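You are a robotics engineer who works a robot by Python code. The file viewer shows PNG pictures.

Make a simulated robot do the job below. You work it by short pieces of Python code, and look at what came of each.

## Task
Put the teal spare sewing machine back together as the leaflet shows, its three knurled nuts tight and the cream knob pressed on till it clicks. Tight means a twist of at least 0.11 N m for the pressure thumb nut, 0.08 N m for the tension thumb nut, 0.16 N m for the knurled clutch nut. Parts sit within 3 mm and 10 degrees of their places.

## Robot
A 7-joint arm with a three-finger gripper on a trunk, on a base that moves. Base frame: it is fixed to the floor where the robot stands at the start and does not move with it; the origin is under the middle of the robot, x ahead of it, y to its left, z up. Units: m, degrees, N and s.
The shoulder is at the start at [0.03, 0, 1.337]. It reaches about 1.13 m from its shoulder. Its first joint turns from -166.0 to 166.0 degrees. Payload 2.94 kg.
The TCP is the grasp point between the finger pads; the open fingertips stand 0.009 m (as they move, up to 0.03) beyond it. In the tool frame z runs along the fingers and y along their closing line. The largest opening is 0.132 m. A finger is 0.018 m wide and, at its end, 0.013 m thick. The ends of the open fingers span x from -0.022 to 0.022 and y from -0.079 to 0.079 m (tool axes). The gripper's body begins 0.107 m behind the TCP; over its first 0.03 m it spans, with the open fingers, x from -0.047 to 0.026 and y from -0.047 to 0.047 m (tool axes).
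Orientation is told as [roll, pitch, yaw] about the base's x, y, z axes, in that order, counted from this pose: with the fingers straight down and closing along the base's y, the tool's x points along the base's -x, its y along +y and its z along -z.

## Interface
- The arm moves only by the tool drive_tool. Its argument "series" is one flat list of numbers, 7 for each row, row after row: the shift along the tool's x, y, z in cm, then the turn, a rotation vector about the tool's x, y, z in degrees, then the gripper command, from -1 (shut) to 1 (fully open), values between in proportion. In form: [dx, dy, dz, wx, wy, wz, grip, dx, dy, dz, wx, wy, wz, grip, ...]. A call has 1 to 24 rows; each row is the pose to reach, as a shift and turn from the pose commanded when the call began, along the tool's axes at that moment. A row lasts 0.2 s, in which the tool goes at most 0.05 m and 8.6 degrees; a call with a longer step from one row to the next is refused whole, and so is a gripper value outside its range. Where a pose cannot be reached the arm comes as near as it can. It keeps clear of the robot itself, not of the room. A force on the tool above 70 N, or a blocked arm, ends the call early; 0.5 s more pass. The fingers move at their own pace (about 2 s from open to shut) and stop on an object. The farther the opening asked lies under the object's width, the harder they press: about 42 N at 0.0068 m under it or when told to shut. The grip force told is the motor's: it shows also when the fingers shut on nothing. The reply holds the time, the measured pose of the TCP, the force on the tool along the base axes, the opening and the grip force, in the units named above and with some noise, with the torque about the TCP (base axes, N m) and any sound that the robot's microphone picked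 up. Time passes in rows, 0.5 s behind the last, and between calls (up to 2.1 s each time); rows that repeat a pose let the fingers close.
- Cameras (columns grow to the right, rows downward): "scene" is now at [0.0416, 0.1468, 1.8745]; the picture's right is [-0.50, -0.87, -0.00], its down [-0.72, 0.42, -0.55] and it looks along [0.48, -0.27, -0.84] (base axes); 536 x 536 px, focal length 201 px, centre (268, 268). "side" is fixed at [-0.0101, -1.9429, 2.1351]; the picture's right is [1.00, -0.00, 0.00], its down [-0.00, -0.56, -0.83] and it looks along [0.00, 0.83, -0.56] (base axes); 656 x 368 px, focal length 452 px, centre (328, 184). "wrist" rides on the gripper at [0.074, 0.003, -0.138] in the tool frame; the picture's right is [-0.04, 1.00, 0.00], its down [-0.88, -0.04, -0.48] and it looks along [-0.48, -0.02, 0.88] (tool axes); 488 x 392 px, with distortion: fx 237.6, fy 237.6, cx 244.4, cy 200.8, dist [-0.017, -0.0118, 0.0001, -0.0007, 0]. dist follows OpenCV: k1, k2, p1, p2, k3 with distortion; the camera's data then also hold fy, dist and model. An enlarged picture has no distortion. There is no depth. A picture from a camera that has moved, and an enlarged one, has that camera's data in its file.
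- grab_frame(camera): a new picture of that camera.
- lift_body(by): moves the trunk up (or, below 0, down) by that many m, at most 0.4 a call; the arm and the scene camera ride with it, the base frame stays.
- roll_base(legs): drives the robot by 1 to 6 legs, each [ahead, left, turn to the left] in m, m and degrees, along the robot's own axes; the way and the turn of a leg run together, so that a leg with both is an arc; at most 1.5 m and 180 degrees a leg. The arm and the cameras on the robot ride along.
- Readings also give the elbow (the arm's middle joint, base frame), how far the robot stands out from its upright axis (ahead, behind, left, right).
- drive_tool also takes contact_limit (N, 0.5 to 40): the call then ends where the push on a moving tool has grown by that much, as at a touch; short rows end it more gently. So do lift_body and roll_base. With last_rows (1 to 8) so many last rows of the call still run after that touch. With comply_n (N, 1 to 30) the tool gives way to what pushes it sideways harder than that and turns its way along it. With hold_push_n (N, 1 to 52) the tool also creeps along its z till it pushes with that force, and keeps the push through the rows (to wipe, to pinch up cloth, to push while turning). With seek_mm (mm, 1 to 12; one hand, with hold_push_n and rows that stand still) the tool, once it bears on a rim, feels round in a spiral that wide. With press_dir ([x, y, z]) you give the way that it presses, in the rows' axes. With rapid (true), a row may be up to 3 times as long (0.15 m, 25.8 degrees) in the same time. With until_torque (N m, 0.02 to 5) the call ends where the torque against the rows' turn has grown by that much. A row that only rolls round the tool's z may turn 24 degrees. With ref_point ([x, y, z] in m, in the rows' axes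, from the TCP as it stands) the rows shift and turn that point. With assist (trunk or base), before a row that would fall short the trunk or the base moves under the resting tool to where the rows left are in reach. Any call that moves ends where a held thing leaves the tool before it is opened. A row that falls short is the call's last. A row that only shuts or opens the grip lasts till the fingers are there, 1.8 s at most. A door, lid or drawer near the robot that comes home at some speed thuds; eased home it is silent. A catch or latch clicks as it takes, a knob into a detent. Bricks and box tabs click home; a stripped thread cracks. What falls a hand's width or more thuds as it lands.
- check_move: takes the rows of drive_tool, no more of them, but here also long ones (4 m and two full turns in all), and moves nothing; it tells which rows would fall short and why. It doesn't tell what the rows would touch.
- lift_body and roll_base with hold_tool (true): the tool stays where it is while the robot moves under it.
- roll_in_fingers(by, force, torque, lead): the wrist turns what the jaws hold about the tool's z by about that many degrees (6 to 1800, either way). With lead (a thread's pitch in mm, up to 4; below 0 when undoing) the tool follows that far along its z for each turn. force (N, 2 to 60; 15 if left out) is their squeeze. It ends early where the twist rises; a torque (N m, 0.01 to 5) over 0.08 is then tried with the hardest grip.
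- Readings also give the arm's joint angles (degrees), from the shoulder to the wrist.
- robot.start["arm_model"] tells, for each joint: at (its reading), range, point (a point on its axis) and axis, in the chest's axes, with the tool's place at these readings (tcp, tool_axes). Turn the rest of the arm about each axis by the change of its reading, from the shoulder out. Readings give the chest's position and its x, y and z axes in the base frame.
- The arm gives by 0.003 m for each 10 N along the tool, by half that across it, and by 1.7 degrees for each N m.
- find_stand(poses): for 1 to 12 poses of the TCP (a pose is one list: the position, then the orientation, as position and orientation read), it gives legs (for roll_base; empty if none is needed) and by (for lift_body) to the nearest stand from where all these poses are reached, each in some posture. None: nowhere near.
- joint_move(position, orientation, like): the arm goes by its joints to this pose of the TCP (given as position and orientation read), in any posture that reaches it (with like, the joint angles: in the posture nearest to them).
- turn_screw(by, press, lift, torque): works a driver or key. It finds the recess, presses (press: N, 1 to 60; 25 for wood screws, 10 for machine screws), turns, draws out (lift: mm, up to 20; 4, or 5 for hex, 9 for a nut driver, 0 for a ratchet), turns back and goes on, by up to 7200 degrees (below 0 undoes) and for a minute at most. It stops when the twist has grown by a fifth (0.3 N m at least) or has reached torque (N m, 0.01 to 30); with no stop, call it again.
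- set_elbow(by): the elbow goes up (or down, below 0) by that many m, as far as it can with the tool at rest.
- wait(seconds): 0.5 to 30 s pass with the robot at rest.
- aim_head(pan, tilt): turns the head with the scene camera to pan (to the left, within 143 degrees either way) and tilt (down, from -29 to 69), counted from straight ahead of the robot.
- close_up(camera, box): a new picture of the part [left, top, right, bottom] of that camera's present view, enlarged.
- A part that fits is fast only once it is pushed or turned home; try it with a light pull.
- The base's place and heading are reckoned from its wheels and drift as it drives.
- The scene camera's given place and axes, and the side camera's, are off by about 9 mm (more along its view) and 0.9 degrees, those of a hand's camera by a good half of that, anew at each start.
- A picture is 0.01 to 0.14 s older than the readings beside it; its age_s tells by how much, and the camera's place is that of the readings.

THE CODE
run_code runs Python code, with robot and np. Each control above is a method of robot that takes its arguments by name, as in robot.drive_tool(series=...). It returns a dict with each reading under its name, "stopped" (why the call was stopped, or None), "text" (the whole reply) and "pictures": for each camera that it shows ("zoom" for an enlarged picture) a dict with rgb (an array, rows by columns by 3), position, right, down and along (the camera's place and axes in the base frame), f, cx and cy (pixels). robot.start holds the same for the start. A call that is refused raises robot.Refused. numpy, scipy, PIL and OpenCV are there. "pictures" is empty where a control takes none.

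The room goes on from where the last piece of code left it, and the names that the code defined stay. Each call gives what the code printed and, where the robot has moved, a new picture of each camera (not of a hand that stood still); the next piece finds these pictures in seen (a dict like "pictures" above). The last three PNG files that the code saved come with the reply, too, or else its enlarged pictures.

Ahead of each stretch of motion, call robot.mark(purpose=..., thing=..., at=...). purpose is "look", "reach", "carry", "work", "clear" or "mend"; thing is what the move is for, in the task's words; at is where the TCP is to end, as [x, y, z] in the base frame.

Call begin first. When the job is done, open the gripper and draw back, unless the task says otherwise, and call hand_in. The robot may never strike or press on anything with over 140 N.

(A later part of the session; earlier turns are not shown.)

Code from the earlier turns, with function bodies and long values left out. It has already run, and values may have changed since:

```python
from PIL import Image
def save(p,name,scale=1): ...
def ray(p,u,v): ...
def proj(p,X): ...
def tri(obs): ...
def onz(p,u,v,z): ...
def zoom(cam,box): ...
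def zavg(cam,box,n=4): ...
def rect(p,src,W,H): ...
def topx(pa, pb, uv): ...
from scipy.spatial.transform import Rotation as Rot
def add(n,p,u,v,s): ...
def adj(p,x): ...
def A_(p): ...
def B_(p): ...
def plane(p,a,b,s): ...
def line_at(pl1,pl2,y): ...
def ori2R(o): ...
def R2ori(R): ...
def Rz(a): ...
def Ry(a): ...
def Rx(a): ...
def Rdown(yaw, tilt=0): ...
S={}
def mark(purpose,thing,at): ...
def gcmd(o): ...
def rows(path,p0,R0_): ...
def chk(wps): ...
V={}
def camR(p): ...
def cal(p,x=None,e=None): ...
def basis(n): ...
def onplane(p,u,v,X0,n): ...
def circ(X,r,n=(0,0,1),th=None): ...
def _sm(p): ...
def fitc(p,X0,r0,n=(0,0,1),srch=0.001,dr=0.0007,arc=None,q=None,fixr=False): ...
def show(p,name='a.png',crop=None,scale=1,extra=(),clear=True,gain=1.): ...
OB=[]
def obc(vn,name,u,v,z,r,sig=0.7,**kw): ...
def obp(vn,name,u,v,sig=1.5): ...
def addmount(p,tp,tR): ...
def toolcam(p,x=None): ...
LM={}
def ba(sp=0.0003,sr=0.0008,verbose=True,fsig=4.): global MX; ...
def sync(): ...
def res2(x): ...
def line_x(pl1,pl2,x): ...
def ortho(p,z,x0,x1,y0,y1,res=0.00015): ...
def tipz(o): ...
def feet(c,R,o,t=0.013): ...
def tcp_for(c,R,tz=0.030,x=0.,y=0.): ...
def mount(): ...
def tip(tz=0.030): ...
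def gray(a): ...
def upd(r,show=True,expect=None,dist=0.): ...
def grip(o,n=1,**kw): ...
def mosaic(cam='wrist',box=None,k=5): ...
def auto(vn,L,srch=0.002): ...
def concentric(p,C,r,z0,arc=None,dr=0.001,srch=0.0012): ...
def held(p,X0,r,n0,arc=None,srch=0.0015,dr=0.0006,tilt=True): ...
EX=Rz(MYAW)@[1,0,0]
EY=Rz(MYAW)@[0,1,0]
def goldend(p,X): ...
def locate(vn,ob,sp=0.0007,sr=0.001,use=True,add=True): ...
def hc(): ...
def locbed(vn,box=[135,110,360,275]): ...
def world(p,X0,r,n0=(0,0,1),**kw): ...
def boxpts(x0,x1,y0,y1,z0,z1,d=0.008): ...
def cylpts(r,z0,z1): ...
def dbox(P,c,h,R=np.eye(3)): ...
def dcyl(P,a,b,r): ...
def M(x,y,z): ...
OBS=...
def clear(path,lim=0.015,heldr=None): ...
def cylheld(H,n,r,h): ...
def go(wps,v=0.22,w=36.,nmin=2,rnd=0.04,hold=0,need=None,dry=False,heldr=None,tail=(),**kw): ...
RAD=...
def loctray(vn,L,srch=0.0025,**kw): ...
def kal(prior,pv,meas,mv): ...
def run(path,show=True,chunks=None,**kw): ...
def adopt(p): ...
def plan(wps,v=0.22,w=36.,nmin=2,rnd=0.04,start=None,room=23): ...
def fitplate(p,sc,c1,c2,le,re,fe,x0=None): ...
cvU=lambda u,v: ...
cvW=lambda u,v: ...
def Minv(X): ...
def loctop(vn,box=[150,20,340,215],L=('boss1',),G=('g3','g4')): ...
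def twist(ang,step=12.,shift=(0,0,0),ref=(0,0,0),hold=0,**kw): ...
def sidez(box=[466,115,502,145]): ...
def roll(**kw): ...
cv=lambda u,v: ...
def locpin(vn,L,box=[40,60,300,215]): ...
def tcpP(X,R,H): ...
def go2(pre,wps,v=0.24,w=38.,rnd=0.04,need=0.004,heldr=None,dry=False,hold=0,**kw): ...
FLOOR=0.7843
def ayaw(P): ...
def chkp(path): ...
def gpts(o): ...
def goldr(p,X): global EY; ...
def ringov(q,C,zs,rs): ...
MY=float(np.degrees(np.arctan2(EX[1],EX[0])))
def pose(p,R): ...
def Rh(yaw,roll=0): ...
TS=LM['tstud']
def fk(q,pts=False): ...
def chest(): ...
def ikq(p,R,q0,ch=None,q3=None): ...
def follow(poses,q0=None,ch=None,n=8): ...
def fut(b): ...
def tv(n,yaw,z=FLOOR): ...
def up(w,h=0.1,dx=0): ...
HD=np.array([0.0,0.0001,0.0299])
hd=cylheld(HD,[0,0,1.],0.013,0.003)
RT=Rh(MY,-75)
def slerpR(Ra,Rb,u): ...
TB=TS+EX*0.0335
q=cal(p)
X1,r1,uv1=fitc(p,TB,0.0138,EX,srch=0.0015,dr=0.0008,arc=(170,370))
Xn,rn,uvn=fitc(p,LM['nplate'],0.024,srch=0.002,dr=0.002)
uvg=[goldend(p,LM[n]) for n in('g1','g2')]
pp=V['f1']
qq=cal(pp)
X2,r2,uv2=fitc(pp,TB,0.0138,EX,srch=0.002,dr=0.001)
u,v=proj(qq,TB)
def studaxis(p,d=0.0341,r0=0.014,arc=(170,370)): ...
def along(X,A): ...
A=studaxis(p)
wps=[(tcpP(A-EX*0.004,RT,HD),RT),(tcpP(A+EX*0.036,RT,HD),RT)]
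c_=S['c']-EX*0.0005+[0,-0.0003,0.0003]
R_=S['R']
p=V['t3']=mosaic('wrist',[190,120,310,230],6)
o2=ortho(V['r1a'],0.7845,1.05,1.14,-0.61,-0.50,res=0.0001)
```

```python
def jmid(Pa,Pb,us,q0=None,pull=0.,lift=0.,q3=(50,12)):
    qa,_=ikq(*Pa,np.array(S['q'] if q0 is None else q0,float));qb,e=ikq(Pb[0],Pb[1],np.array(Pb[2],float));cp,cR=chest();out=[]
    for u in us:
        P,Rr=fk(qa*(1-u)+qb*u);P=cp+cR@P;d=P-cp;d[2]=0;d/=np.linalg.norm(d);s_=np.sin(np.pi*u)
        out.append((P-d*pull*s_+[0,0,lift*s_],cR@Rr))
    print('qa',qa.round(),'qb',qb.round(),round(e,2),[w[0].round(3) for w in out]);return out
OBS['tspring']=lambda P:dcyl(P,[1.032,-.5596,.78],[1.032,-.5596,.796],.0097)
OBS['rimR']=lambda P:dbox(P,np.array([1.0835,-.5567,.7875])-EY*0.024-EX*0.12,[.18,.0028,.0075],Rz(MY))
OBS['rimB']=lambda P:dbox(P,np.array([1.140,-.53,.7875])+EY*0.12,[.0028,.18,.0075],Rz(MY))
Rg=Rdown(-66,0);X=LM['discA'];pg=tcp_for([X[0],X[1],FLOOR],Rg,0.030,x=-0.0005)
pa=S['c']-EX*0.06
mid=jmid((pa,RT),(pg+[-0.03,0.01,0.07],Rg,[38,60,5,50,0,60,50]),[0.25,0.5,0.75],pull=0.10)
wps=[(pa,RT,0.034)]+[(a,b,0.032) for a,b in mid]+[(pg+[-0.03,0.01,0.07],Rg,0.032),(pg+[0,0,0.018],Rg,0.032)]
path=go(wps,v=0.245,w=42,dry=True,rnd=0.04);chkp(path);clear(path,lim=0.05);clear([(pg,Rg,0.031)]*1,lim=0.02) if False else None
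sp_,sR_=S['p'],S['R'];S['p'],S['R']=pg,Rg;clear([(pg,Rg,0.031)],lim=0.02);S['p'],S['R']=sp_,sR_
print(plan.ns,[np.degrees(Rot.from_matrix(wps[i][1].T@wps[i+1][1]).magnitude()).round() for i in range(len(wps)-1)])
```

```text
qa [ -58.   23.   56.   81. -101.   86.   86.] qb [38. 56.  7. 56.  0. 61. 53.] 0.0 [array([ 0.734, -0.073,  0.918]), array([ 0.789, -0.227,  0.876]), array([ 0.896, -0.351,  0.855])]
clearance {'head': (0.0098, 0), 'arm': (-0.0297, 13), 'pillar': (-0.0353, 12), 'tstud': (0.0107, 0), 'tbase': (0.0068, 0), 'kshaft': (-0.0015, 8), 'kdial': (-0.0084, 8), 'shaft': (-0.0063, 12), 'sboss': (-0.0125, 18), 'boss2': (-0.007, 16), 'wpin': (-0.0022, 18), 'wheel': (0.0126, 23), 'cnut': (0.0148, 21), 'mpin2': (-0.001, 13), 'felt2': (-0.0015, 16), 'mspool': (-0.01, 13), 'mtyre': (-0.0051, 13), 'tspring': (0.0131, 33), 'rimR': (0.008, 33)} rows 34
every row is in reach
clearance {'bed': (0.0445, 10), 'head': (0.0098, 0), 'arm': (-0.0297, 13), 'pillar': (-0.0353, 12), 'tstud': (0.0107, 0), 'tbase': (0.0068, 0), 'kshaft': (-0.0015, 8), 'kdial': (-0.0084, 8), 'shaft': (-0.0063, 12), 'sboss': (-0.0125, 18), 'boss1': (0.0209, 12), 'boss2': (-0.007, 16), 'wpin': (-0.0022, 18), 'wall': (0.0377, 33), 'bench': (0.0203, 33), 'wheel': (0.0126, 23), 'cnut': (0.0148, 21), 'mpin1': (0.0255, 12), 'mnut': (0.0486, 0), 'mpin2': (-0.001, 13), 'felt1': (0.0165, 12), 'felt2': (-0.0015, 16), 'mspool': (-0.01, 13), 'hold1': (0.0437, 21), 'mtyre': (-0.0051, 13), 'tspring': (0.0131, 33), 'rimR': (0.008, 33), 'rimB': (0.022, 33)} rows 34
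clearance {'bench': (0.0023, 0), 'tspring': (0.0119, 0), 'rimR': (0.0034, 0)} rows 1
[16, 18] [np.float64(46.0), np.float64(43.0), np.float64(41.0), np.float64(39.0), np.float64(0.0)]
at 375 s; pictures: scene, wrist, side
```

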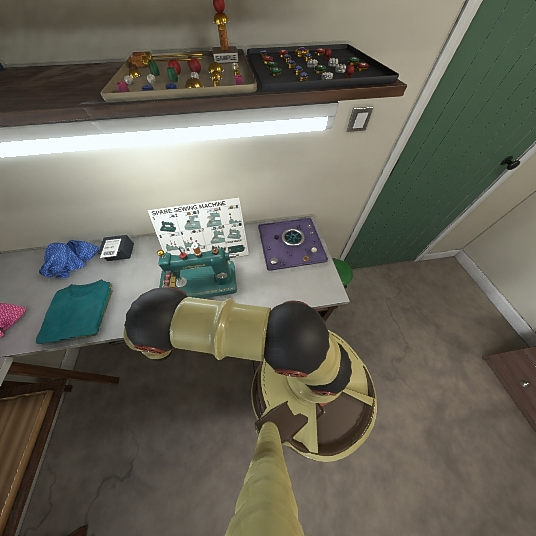

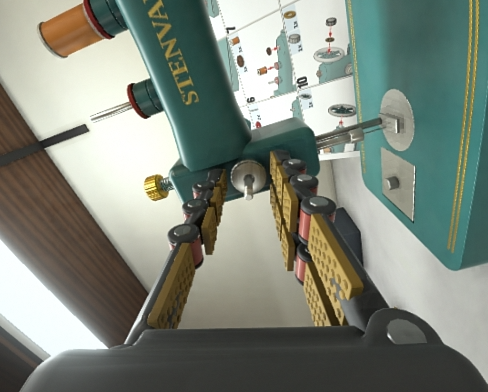

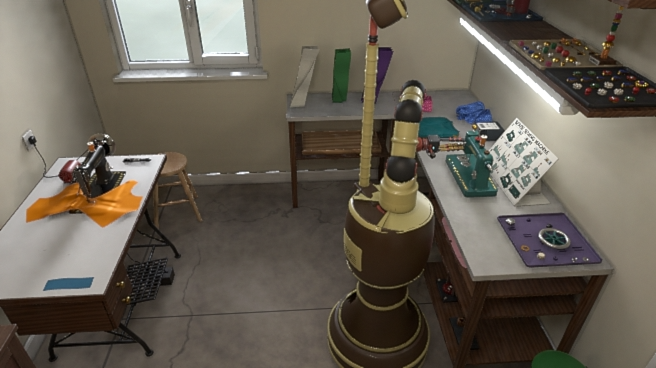

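```python
PM=[np.array([0.615,-0.02,0.95]),np.array([0.665,-0.21,0.94]),np.array([0.86,-0.41,0.92])]
wps=[(pa,RT,0.034)]+[(a,b[1],0.032) for a,b in zip(PM,mid)]+[(pg+[-0.025,0.012,0.06],Rg,0.032),(pg+[0,0,0.02],Rg,0.032)]
path=go(wps,v=0.245,w=42,dry=True,rnd=0.04);ok=chkp(path);d=clear(path[3:],lim=0.06);print(plan.ns)
follow(wps,n=6)
```

```text
clearance {'head': (0.0099, 0), 'arm': (0.0089, 0), 'tstud': (0.0107, 0), 'tbase': (0.0069, 0), 'tspring': (0.0142, 33), 'rimR': (0.0098, 33)} rows 34
every row is in reach
clearance {'head': (0.0344, 0), 'arm': (0.0354, 0), 'pillar': (0.0221, 15), 'tstud': (0.0051, 0), 'tbase': (0.0314, 0), 'kshaft': (0.0564, 6), 'kdial': (0.0581, 7), 'shaft': (0.0225, 15), 'sboss': (0.0307, 15), 'wpin': (0.0505, 15), 'wall': (0.0377, 30), 'bench': (0.0223, 30), 'wheel': (0.0383, 24), 'mspool': (0.0588, 15), 'mtyre': (0.0376, 15), 'tspring': (0.0142, 30), 'rimR': (0.0098, 30), 'rimB': (0.0227, 30)} rows 31
[16, 18]
[0.619 0.135 0.95 ] [ -58.   23.   56.   81. -101.   86.   86.] 0.0
[ 0.615 -0.02   0.95 ] [-51.  18.  53.  80. -60.  87.  82.] 0.0
[ 0.665 -0.21   0.94 ] [-23.   6.  52.  89. -42.  74.  81.] 0.0
[ 0.86 -0.41  0.92] [ 18.  18.  44.  71. -27.  63.  60.] 0.0
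[ 1.058 -0.544  0.874] [38. 49. 28. 38.  0. 65. 53.] 0.0
[ 1.083 -0.556  0.834] [38. 59. 23. 31.  0. 67. 53.] 0.0
at 375 s; pictures: scene, wrist, side
```

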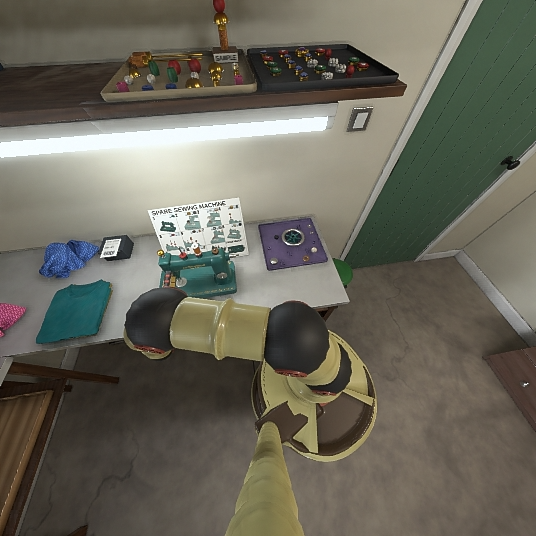

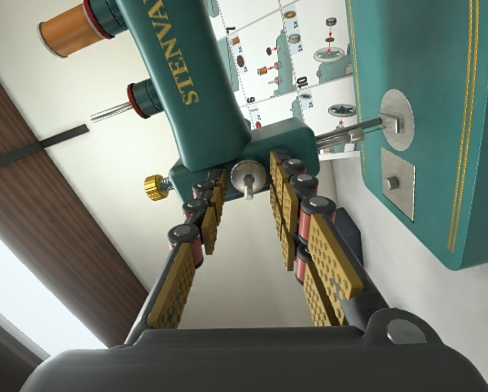

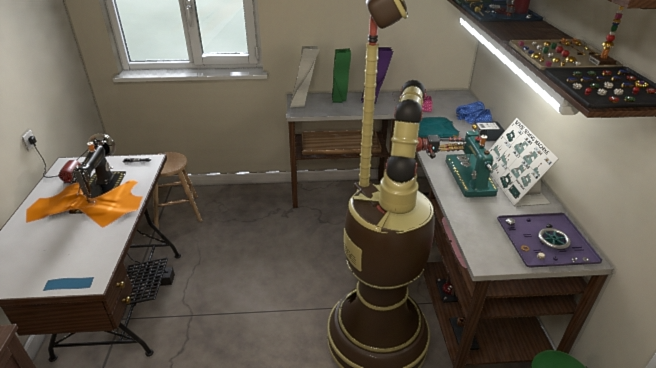

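```python
pa=S['c']-EX*0.068
PM=[np.array([0.61,-0.02,0.95]),np.array([0.655,-0.23,0.94]),np.array([0.85,-0.43,0.92])]
wps=[(pa,RT,0.034)]+[(a,b[1],0.032) for a,b in zip(PM,mid)]+[(pg+[-0.025,0.012,0.06],Rg,0.032),(pg+[0,0,0.02],Rg,0.032)]
path=go(wps,v=0.245,w=42,dry=True,rnd=0.035);assert chkp(path);assert clear(path,lim=0.045)>0.005
mark('reach','second tension disc',pg)
r_=go(wps,v=0.245,w=42,rnd=0.035)
p=V['dAa']=mosaic('wrist',[100,20,400,230],5);q=cal(p)
ob=[('discA',fitc(p,LM['discA'],0.01295,srch=0.004,dr=0.0002)[2])];locate('dAa',ob,sp=0.001,add=False);q=cal(p)
def tipov(q,pp,Rr,o):
    L=[]
    for xa,xb,s_ in[(-.009,.009,-1),(.004,.022,1),(-.022,-.004,1)]:
        L.append(proj(q,np.array([[xa,s_*o/2,.03],[xb,s_*o/2,.03],[xb,s_*(o/2+.013),.03],[xa,s_*(o/2+.013),.03],[xa,s_*o/2,.03]])@Rr.T+pp))
    return L
show(p,'a.png',extra=tipov(q,pg,Rg,0.031)+[proj(q,circ(LM['tspring'],0.006))],gain=1.3)
```

```text
clearance {'head': (0.0099, 0), 'arm': (0.0089, 0), 'tstud': (0.0107, 0), 'tbase': (0.0069, 0), 'tspring': (0.0142, 33), 'rimR': (0.0098, 33)} rows 34
every row is in reach
clearance {'head': (0.0099, 0), 'arm': (0.0089, 0), 'pillar': (0.0403, 18), 'tstud': (0.0107, 0), 'tbase': (0.0069, 0), 'shaft': (0.0395, 18), 'wall': (0.0377, 33), 'bench': (0.0223, 33), 'wheel': (0.0385, 27), 'tspring': (0.0142, 33), 'rimR': (0.0098, 33), 'rimB': (0.0227, 33)} rows 34
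t 377.9 p [0.6562, -0.2232, 0.9407] o [-52.1, -14.7, 3.9] F [-0.4, 0.5, 0.5] T [-0.01, -0.01, -0.02] open 0.0316 gf 0.1 stop None []
t 382.6 p [1.0848, -0.5592, 0.8347] o [-0.1, -0.1, -66.2] F [0.3, 0.4, 0.0] T [0.03, -0.01, 0.01] open 0.0316 gf 0.0 stop None []
   meas err mm [ 0.8 -2.4  0.2] q [38.  56.6 23.  35.8  0.  64.2 53.3] elbow [0.6937, -0.4688, 1.25]
loc dAa [ 0.18  0.73 -0.19] [ 0. -0. -0.] {'discA': 0.0}
at 383 s; pictures: scene, wrist, side, a.png
```

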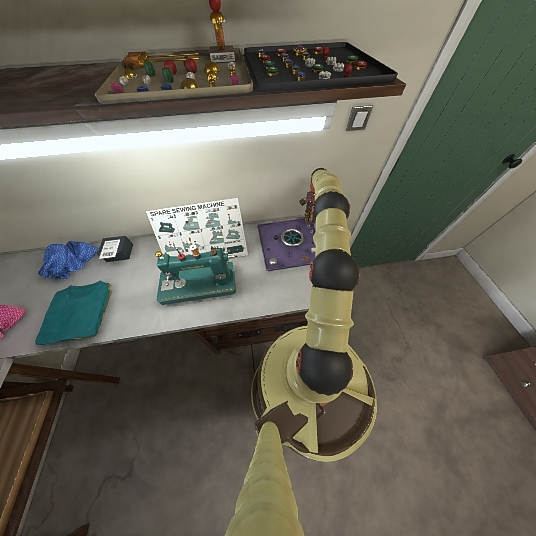

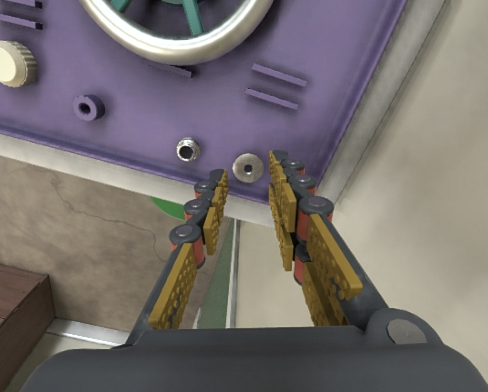

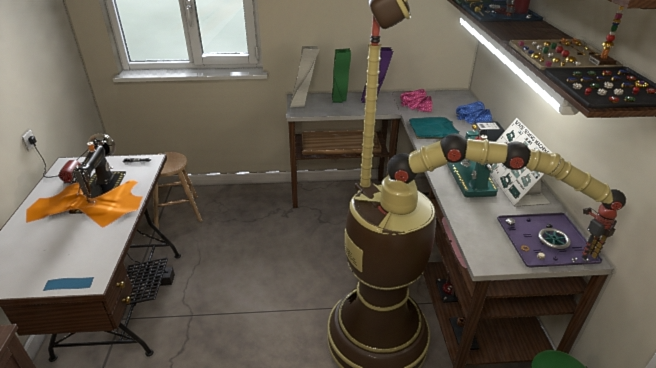

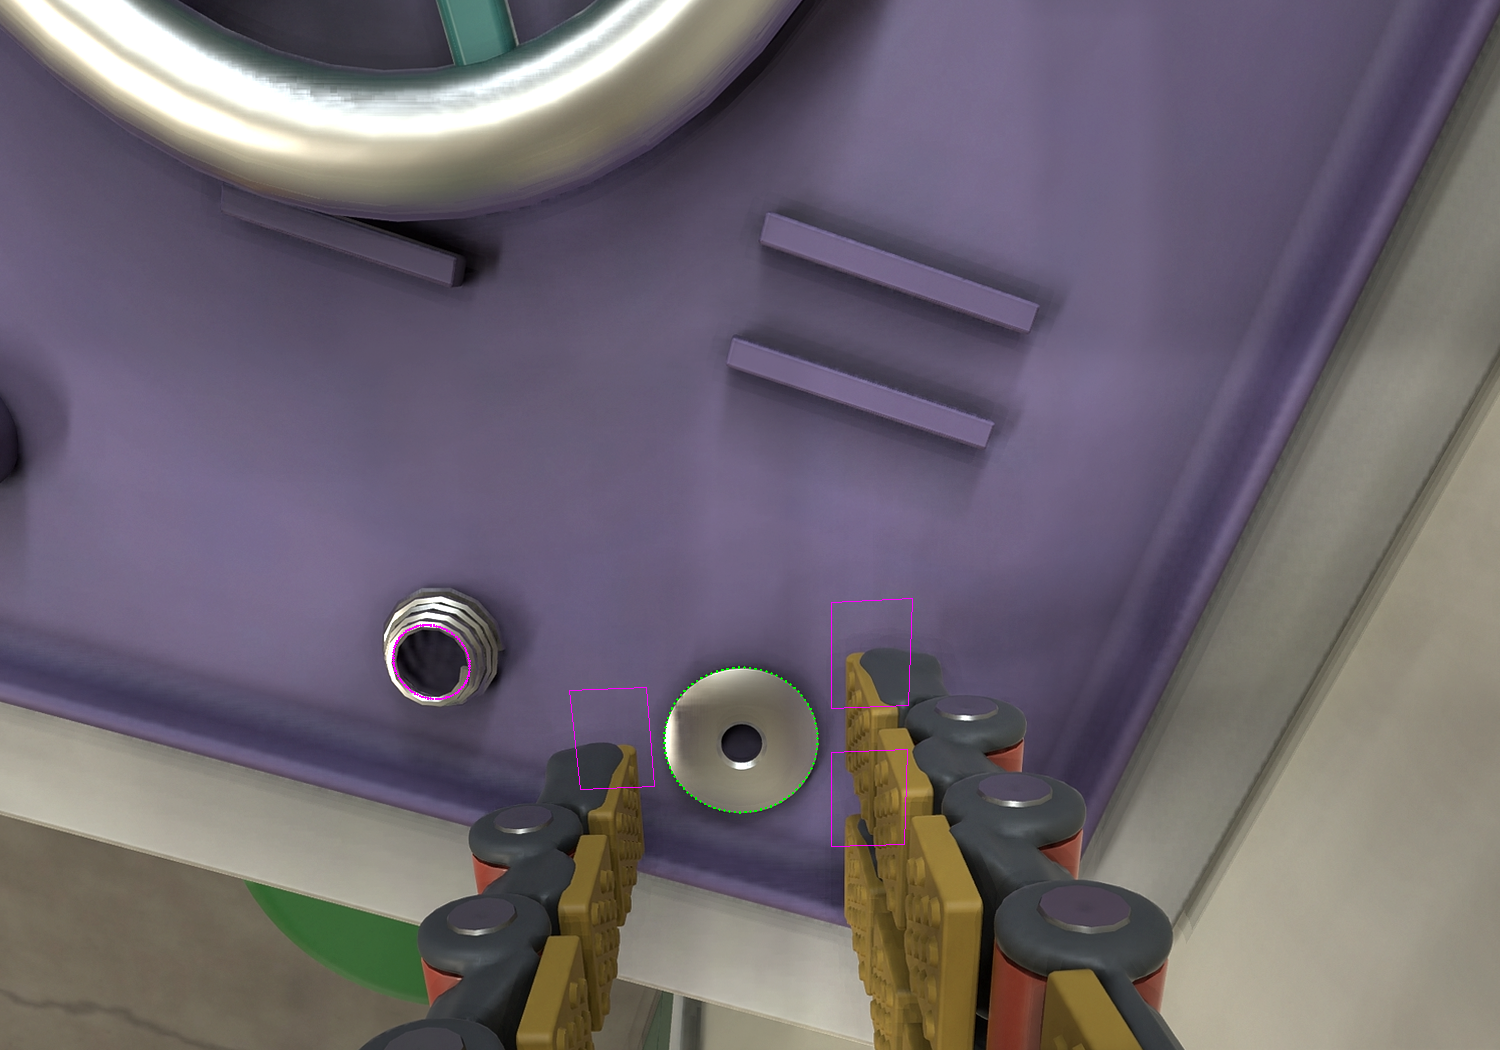

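```python
pf=V['dAf']=mosaic('wrist',[150,120,300,200],6)
pg=tcp_for([X[0],X[1],FLOOR],Rg,0.030,x=-0.0003)
r_=go([(pg+[0,0,0.008],Rg,0.031),(pg+[0,0,0.0015],Rg,0.031)],v=0.03,rnd=0.003)
p=V['dAb']=mosaic('wrist',[200,140,300,220],6)
ob=[('discA',fitc(p,LM['discA'],0.01295,srch=0.003,dr=0.0002)[2])];locate('dAb',ob,add=False)
Hh=S['R'].T@(LM['discA']-S['p']);print('disc in tool',Hh*1000)
assert abs(Hh[1])<0.0016 and abs(Hh[0])<0.002
sh=[float(np.clip((Hh[0]+0.0003)*100,-0.2,0.2)),float(Hh[1]*100),0,0,0,0]
r_=robot.drive_tool(series=(sh+[gcmd(0.031)])*6+(sh+[gcmd(0.0230)])*2,hold_push_n=8);S['g']=0.0230;upd(r_)
p=V['dAc']=mosaic('wrist',[200,140,300,220],6)
H,n=held(p,[0.0,0,0.0275],0.01295,[0,0,-1.]);print(H*1000,n)
show(p,'a.png',scale=1.5)
```

```text
t 383.9 p [1.0823, -0.5553, 0.8148] o [-0.2, -0.1, -66.2] F [-0.1, 0.0, 0.1] T [-0.01, 0.03, 0.0] open 0.0316 gf 0.1 stop None []
   meas err mm [-1.2  0.9 -1.1] q [37.9 57.5 23.5 35.8  0.  62.8 53.5] elbow [0.698, -0.471, 1.238]
loc dAb [ 0.14  0.18 -0.05] [ 0. -0.  0.] {'discA': 0.0}
disc in tool [-1.2638  0.3109 28.3069]
t 386.6 p [1.0847, -0.5573, 0.8128] o [0.0, 0.0, -66.0] F [-1.7, 2.6, 9.3] T [0.01, 0.03, 0.01] open 0.0252 gf 9.9 stop None ['mean force: [-2.14, 1.48, 7.71]']
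[ 0.2816  0.1466 26.118 ] [-0.0008  0.0019 -1.    ]
at 387 s; pictures: scene, wrist, side, a.png
```

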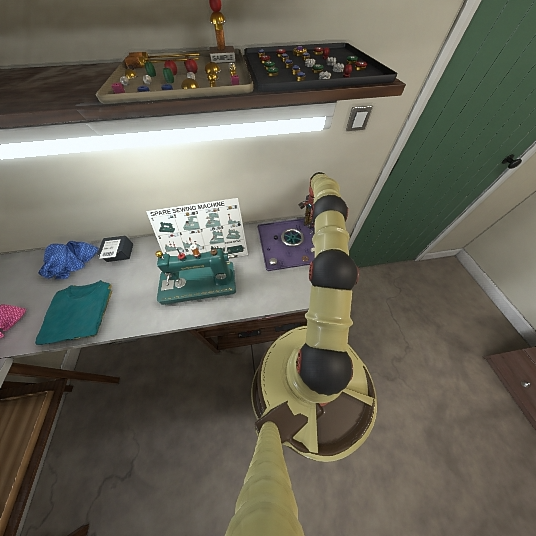

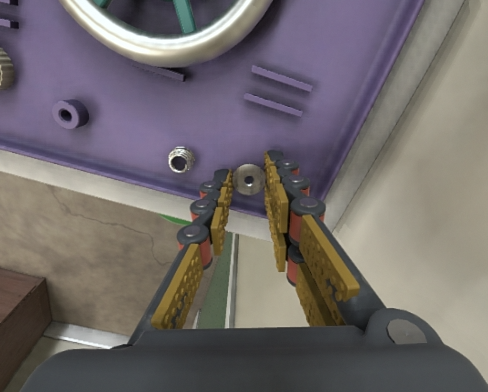

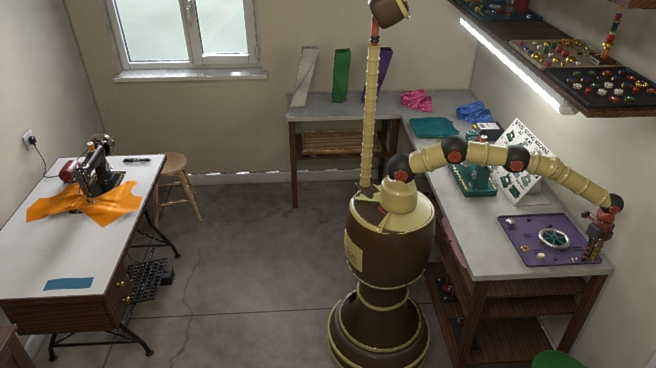

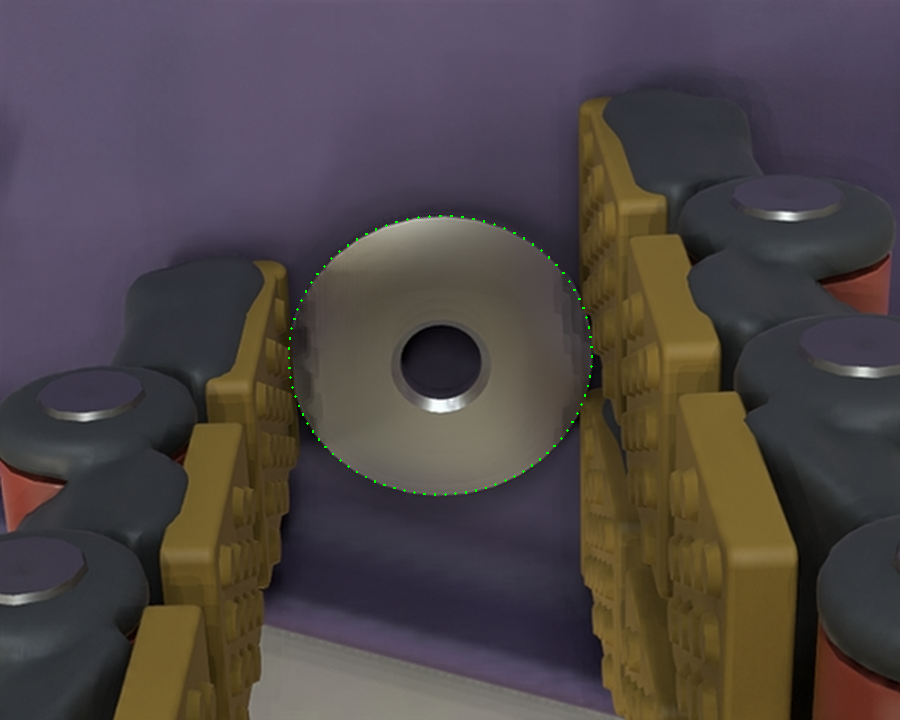

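```python
S['c']=S['p']-[0,0,0.005];S['cv']=0.001**2;g_=S['g'];p0=S['p'].copy()
HD2=np.array([-0.0004,0.0001,0.0299])
hov=tcpP(TS-EX*0.02,RT,HD2)
pre=[(p0+[0,0,z],Rg,g_) for z in(-0.002,0.003,0.010)]
wps=[(p0+[-0.015,0.008,0.06],Rg,g_)]+[(a,b[1],g_) for a,b in list(zip(PM,mid))[::-1]]+[(hov-EX*0.025,RT,g_),(hov,RT,g_)]
path=go2(pre,wps,v=0.245,w=42,rnd=0.035,dry=True,heldr=hd);assert chkp(pre+path)
mark('carry','second tension disc',tcpP(TS+EX*0.030,RT,HD2))
r_=go2(pre,wps,v=0.245,w=42,rnd=0.035,heldr=hd,need=0.003)
p=V['t4']=mosaic('wrist',[190,110,310,220],6);q=cal(p)
H,n=held(p,[0.0,0,0.0275],0.01295,[0,0,-1.],arc=(-20,200));print(H*1000,n)
A=studaxis(p);print('disc',along(S['p']+S['R']@HD2,A))
show(p,'a.png',scale=1.5)
```

```text
clearance {'bench': (0.0148, 0), 'tspring': (0.0137, 0), 'rimR': (0.0049, 0)} rows 34
chunks [19, 18]
every row is in reach
clearance {'bench': (0.0148, 0), 'tspring': (0.0137, 0), 'rimR': (0.0049, 0)} rows 34
chunks [19, 18]
t 390.1 p [0.7541, -0.3354, 0.9274] o [-37.4, -13.3, -17.2] F [0.6, -0.5, -0.1] T [0.02, 0.05, -0.03] open 0.0224 gf 0.1 stop stopped in row 16: the held thing left the tool; the commanded pose is now the measured one ['heard: thud', 'stopped in row 16: the held thing left the tool; the commanded pose is now the measured one']
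   meas err mm [ 127.9 -468.9  -22.9] q [  0.1   5.1  48.7  89.6 -40.3  62.6  74.4] elbow [0.4952, -0.2837, 1.4464]
[-4.3411  0.1818 34.8184] [ 0.0192 -0.0347 -0.9992]
base off [ 0.14 -2.08  2.22] 29.24
disc [  44.58 -493.92  -48.16]
at 390 s; pictures: scene, wrist, side, a.png
```

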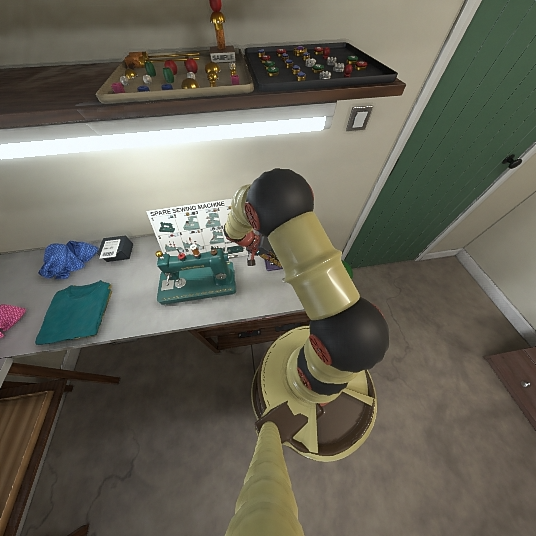

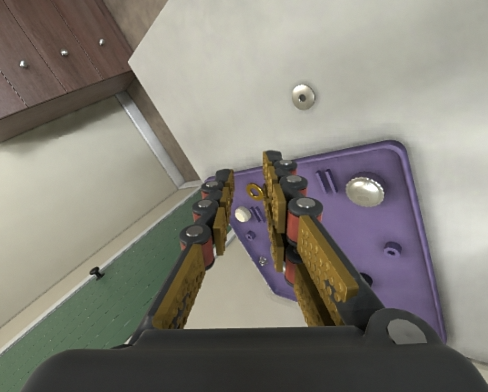

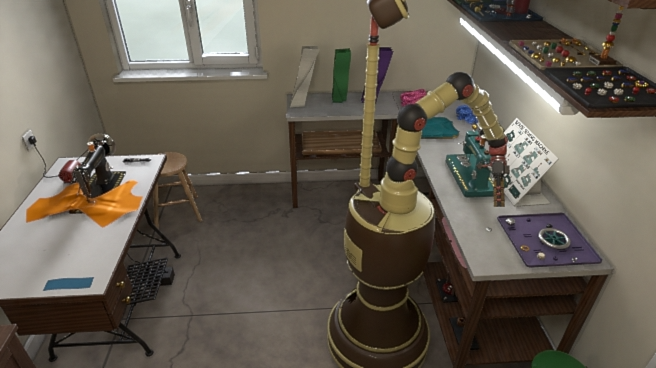

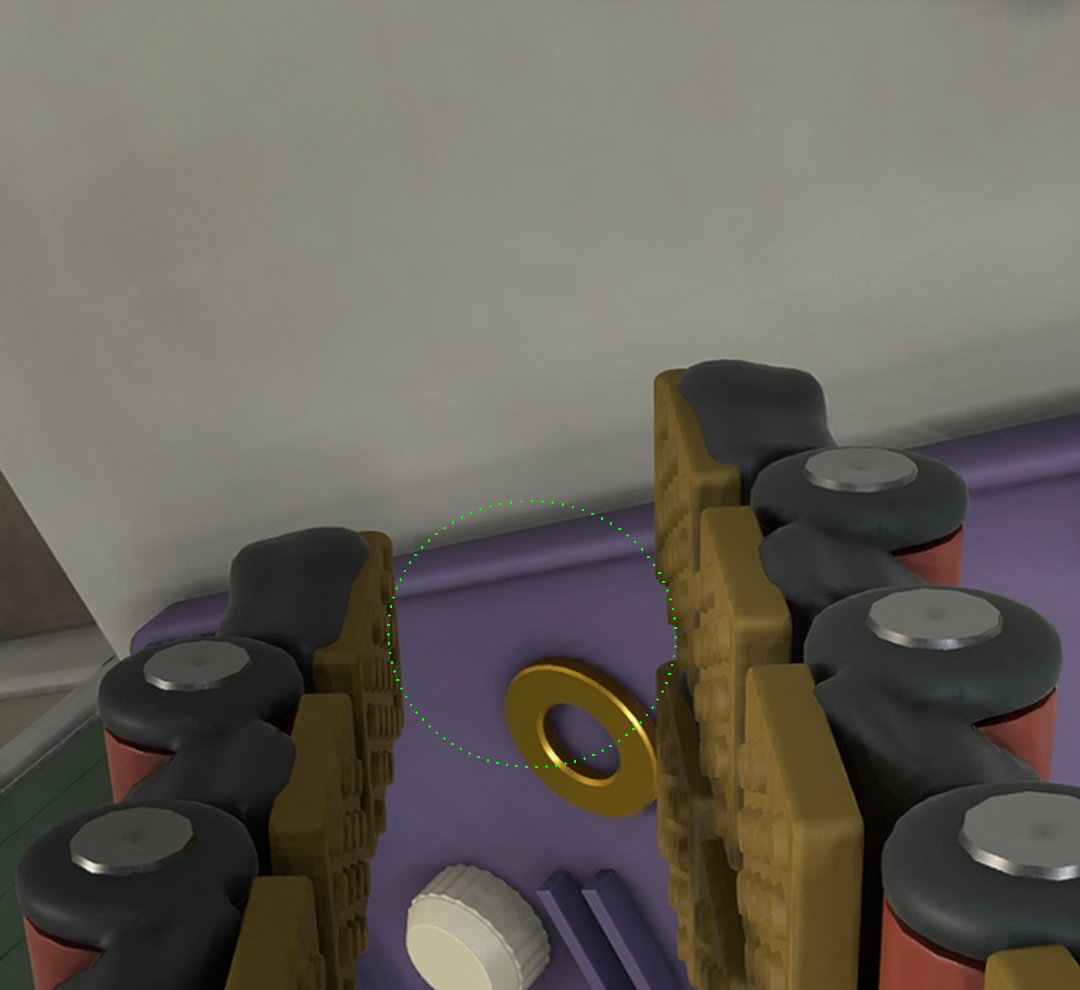

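```python
p=V['X1']=mosaic('wrist',[200,50,420,280],6);q=cal(p)
ob=[('hold1',fitc(p,LM['hold1'],0.0088,srch=0.003,dr=0.0002)[2]),('cnut',fitc(p,LM['cnut'],RAD['cnut'],srch=0.003,dr=0.0002)[2]),('washer',fitc(p,LM['washer'],RAD['washer'],srch=0.003,dr=0.0002)[2])]
locate('X1',ob,sp=0.001,add=False);q=cal(p)
X0=onz(q,(303-200)*6,(97-50)*6,0.7827);Xd,rr,uv=fitc(p,X0,0.01295,srch=0.003,dr=0.0005);print(Xd,rr*2000)
print(concentric(p,Xd,0.00345,0.783,dr=0.0003))
show(p,'b.png',scale=0.8,clear=False);p['_ov']=[]
show(p,'a.png',crop=[uv[0]-110,uv[1]-110,uv[0]+110,uv[1]+110],scale=5)
```

```text
loc X1 [0.23 0.98 0.15] [ 0.02 -0.01  0.03] {'hold1': 0.3, 'cnut': 0.4, 'washer': 0.2}
[ 0.7316 -0.36    0.7827] 25.9
(array([ 0.7317, -0.36  ,  0.7828]), np.float64(7.15))
at 390 s; pictures: b.png, a.png
```

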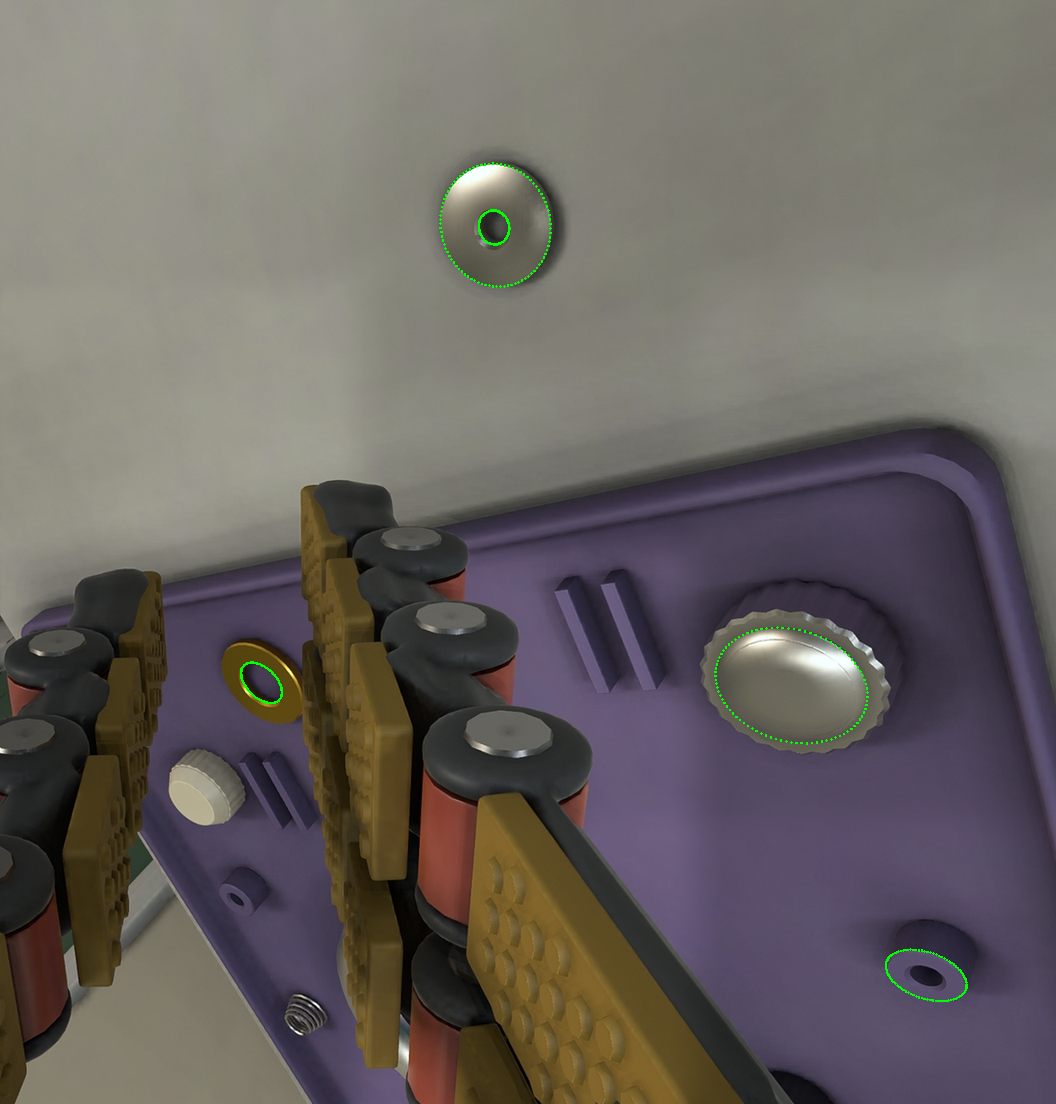

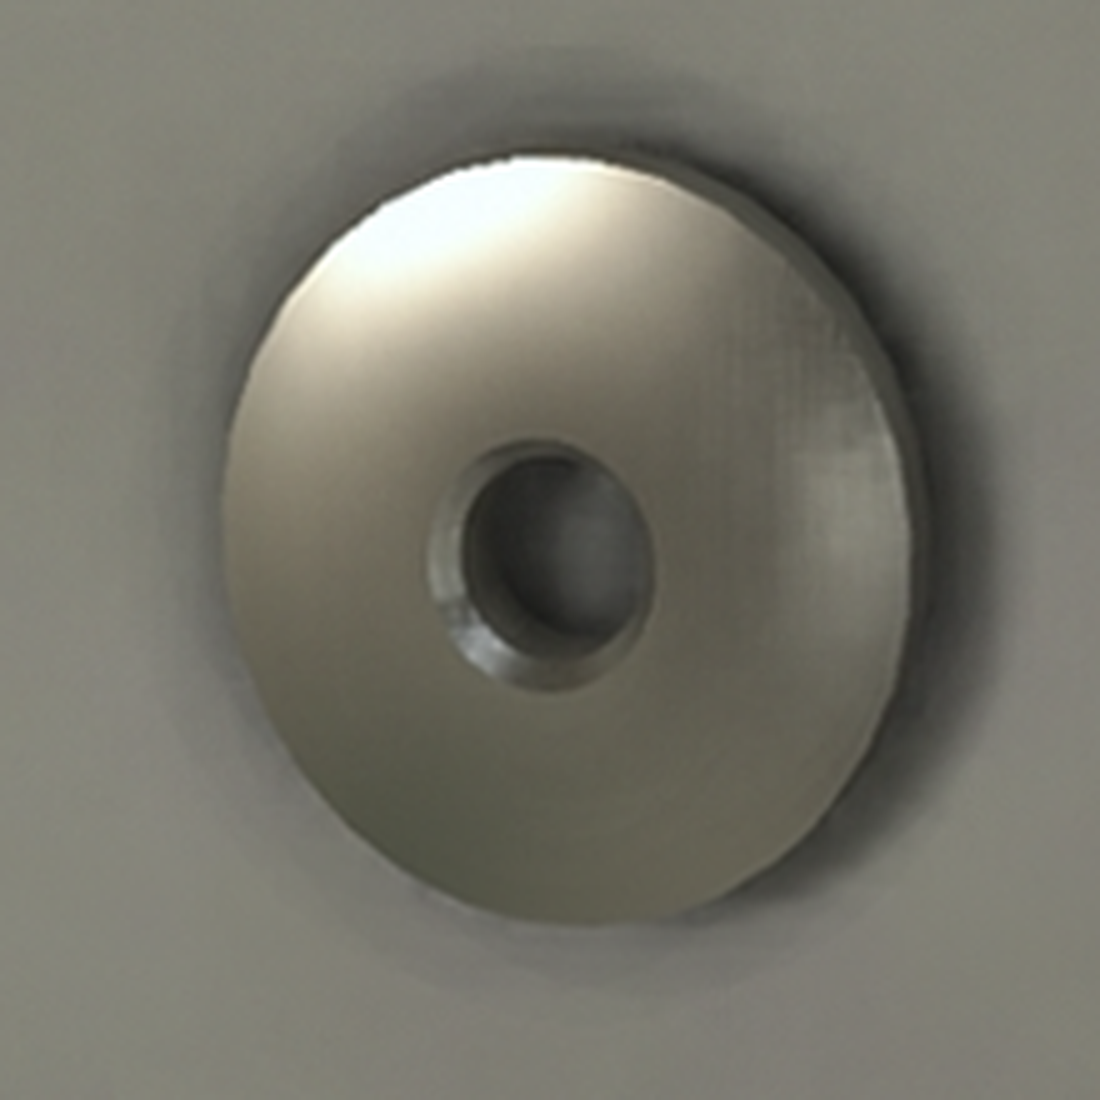

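```python
q=cal(V['X1'])
o=ortho(V['X1'],0.7903,0.78,0.88,-0.41,-0.29,res=0.0001);Image.fromarray((o['rgb']*1.5).clip(0,255).astype(np.uint8)).save('a.png')
o2=ortho(V['K'],0.7903,0.78,0.88,-0.41,-0.29,res=0.0001);Image.fromarray((o2['rgb']*1.5).clip(0,255).astype(np.uint8)).save('b.png')
print(o['inv'](0,0),o['inv'](1000,1000))
```

```text
[ 0.88   -0.29    0.7903] [ 0.78   -0.39    0.7903]
at 390 s; pictures: a.png, b.png
```

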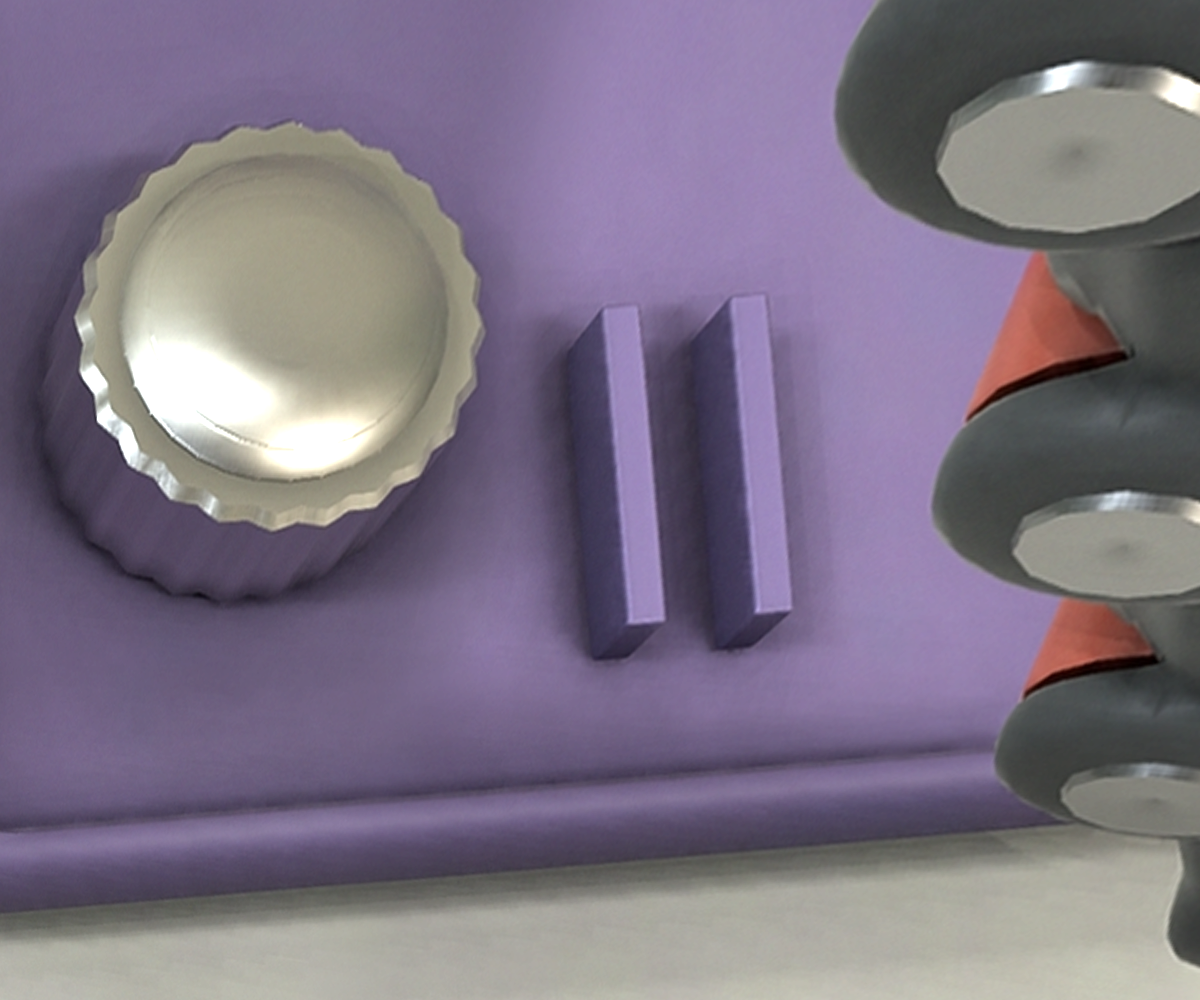

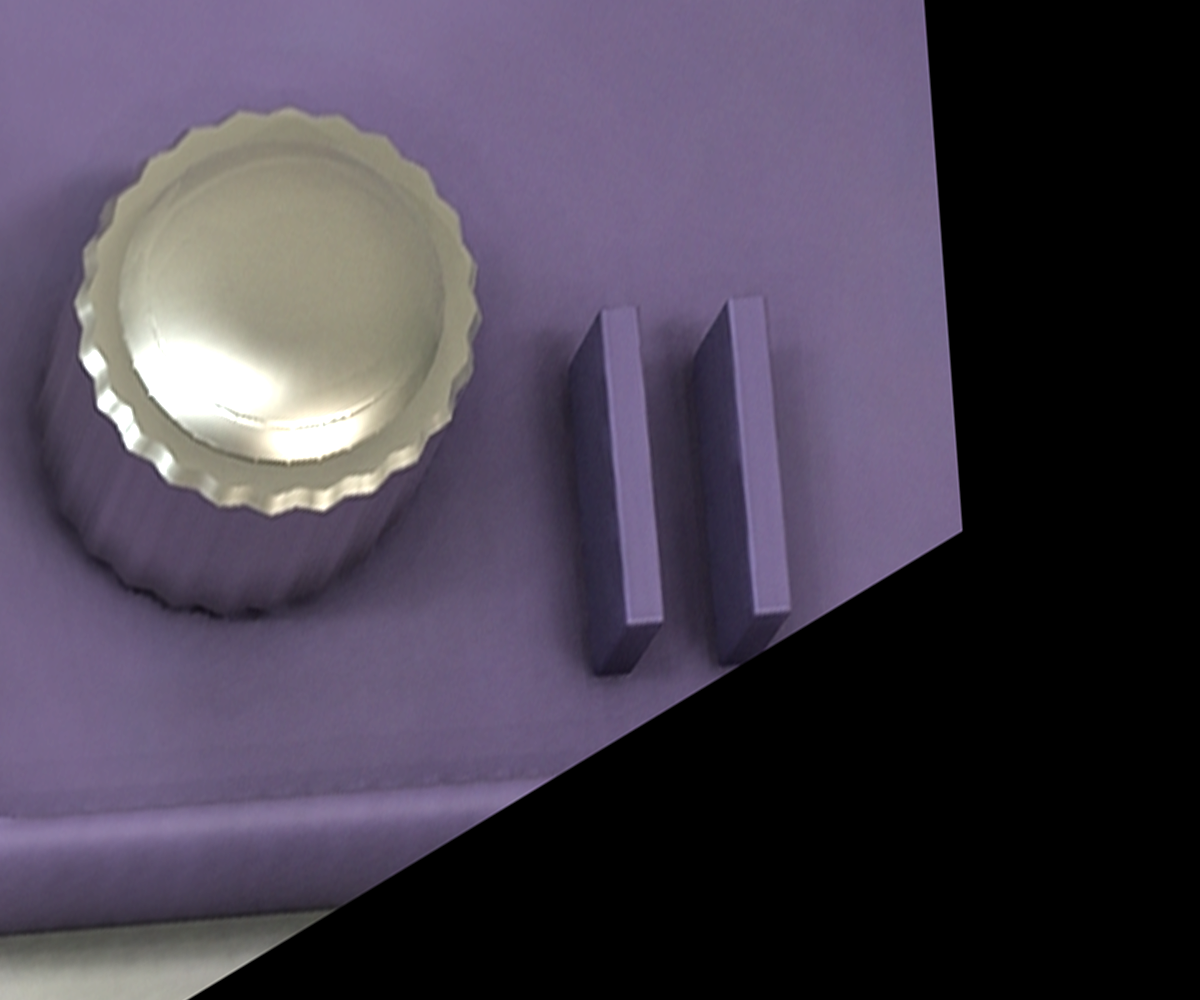

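```python
o=ortho(V['ta'],0.7903,0.85,0.95,-0.46,-0.34,res=0.0001);Image.fromarray((o['rgb']*1.5).clip(0,255).astype(np.uint8)).save('a.png')
```

```text
at 390 s; pictures: a.png
```

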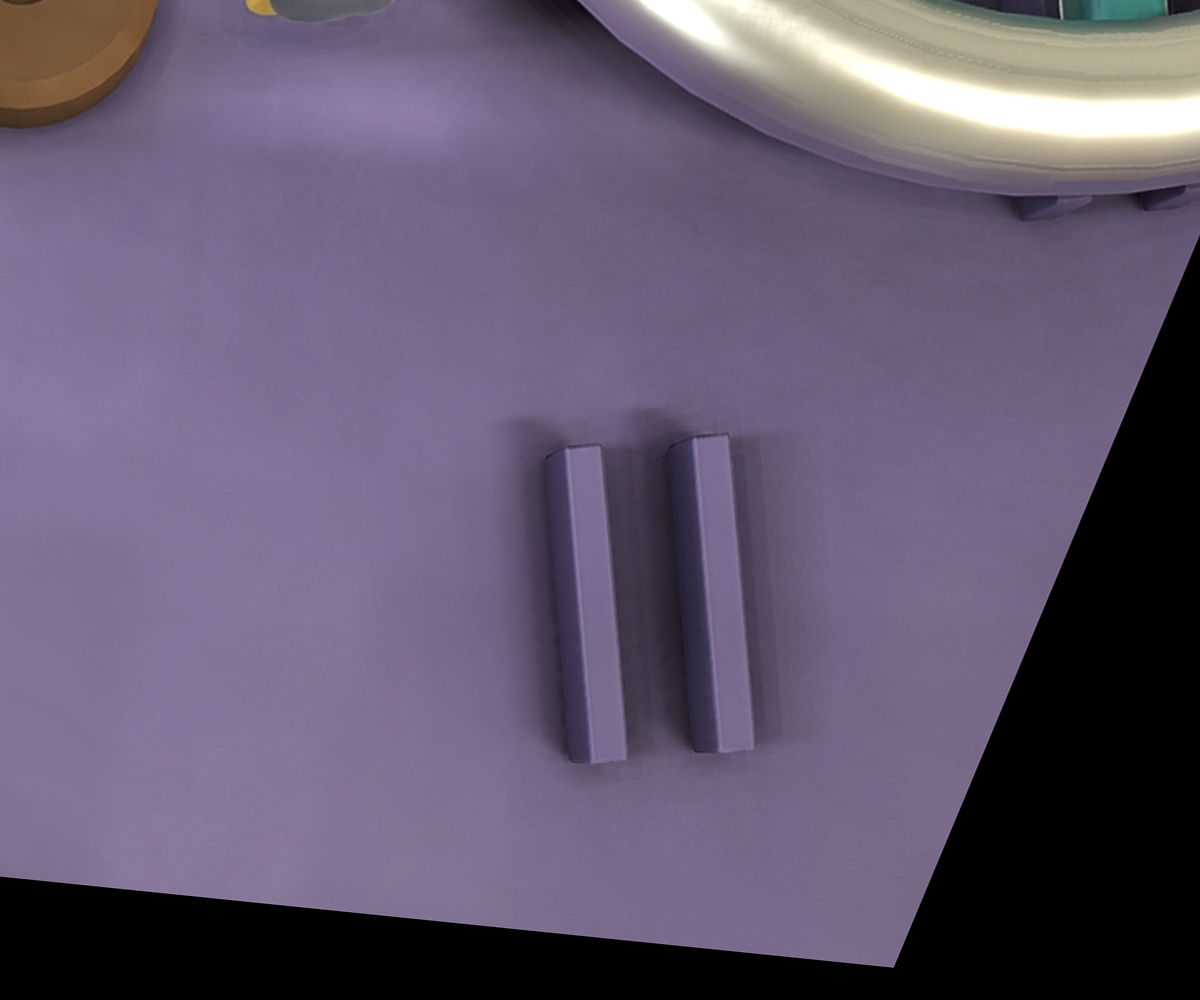

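```python
RAILS=np.array([0.8902,-0.406,0.7903]);LM['discA']=Xd.copy();BENCH=0.7803
OBS['bench']=lambda P:P[:,2]-0.779
OBS['tray']=lambda P:dbox(P,np.array([0.968,-0.43,0.782]),[.17,.165,.0023],Rz(MY))
OBS['rimF']=lambda P:dbox(P,np.array([0.7985,-.35,.7875])-EY*0.07,[.003,.165,.0075],Rz(MY))
Rg=Rdown(4.3,0);pg=tcp_for([Xd[0],Xd[1],BENCH],Rg,0.030,x=0.0)
mark('mend','second tension disc',pg)
wps=[(pg+[0.003,0.003,0.045],slerpR(S['R'],Rg,0.85),0.031),(pg+[0,0,0.012],Rg,0.031)]
path=go(wps,v=0.15,w=40,dry=True,rnd=0.02);assert chkp(path)
r_=go(wps,v=0.15,w=40,rnd=0.02,need=0.005)
p=V['dA2']=mosaic('wrist',[160,140,340,300],5)
ob=[('discA',fitc(p,LM['discA'],0.01295,srch=0.003,dr=0.0002)[2])];locate('dA2',ob,sp=0.001,add=False)
print('disc in tool',S['R'].T@(LM['discA']-S['p'])*1000)
show(p,'a.png',extra=[proj(cal(p),RAILS)])
```

```text
clearance {'bench': (0.0133, 11)} rows 12
every row is in reach
clearance {'bench': (0.0133, 11)} rows 12
t 393.3 p [0.7302, -0.3589, 0.8242] o [-0.4, -0.2, 4.1] F [-0.7, 0.5, 0.7] T [-0.01, 0.03, 0.01] open 0.0311 gf 0.0 stop None []
   meas err mm [-1.4  1.5  1.5] q [ 22.6   4.7  47.7 102.5  -0.4  24.7  -1.2] elbow [0.5104, -0.3674, 1.4514]
loc dA2 [-0.16  0.08 -0.06] [ 0.  0. -0.] {'discA': 0.0}
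disc in tool [-1.1948 -1.3641 40.9759]
at 393 s; pictures: scene, wrist, side, a.png
```

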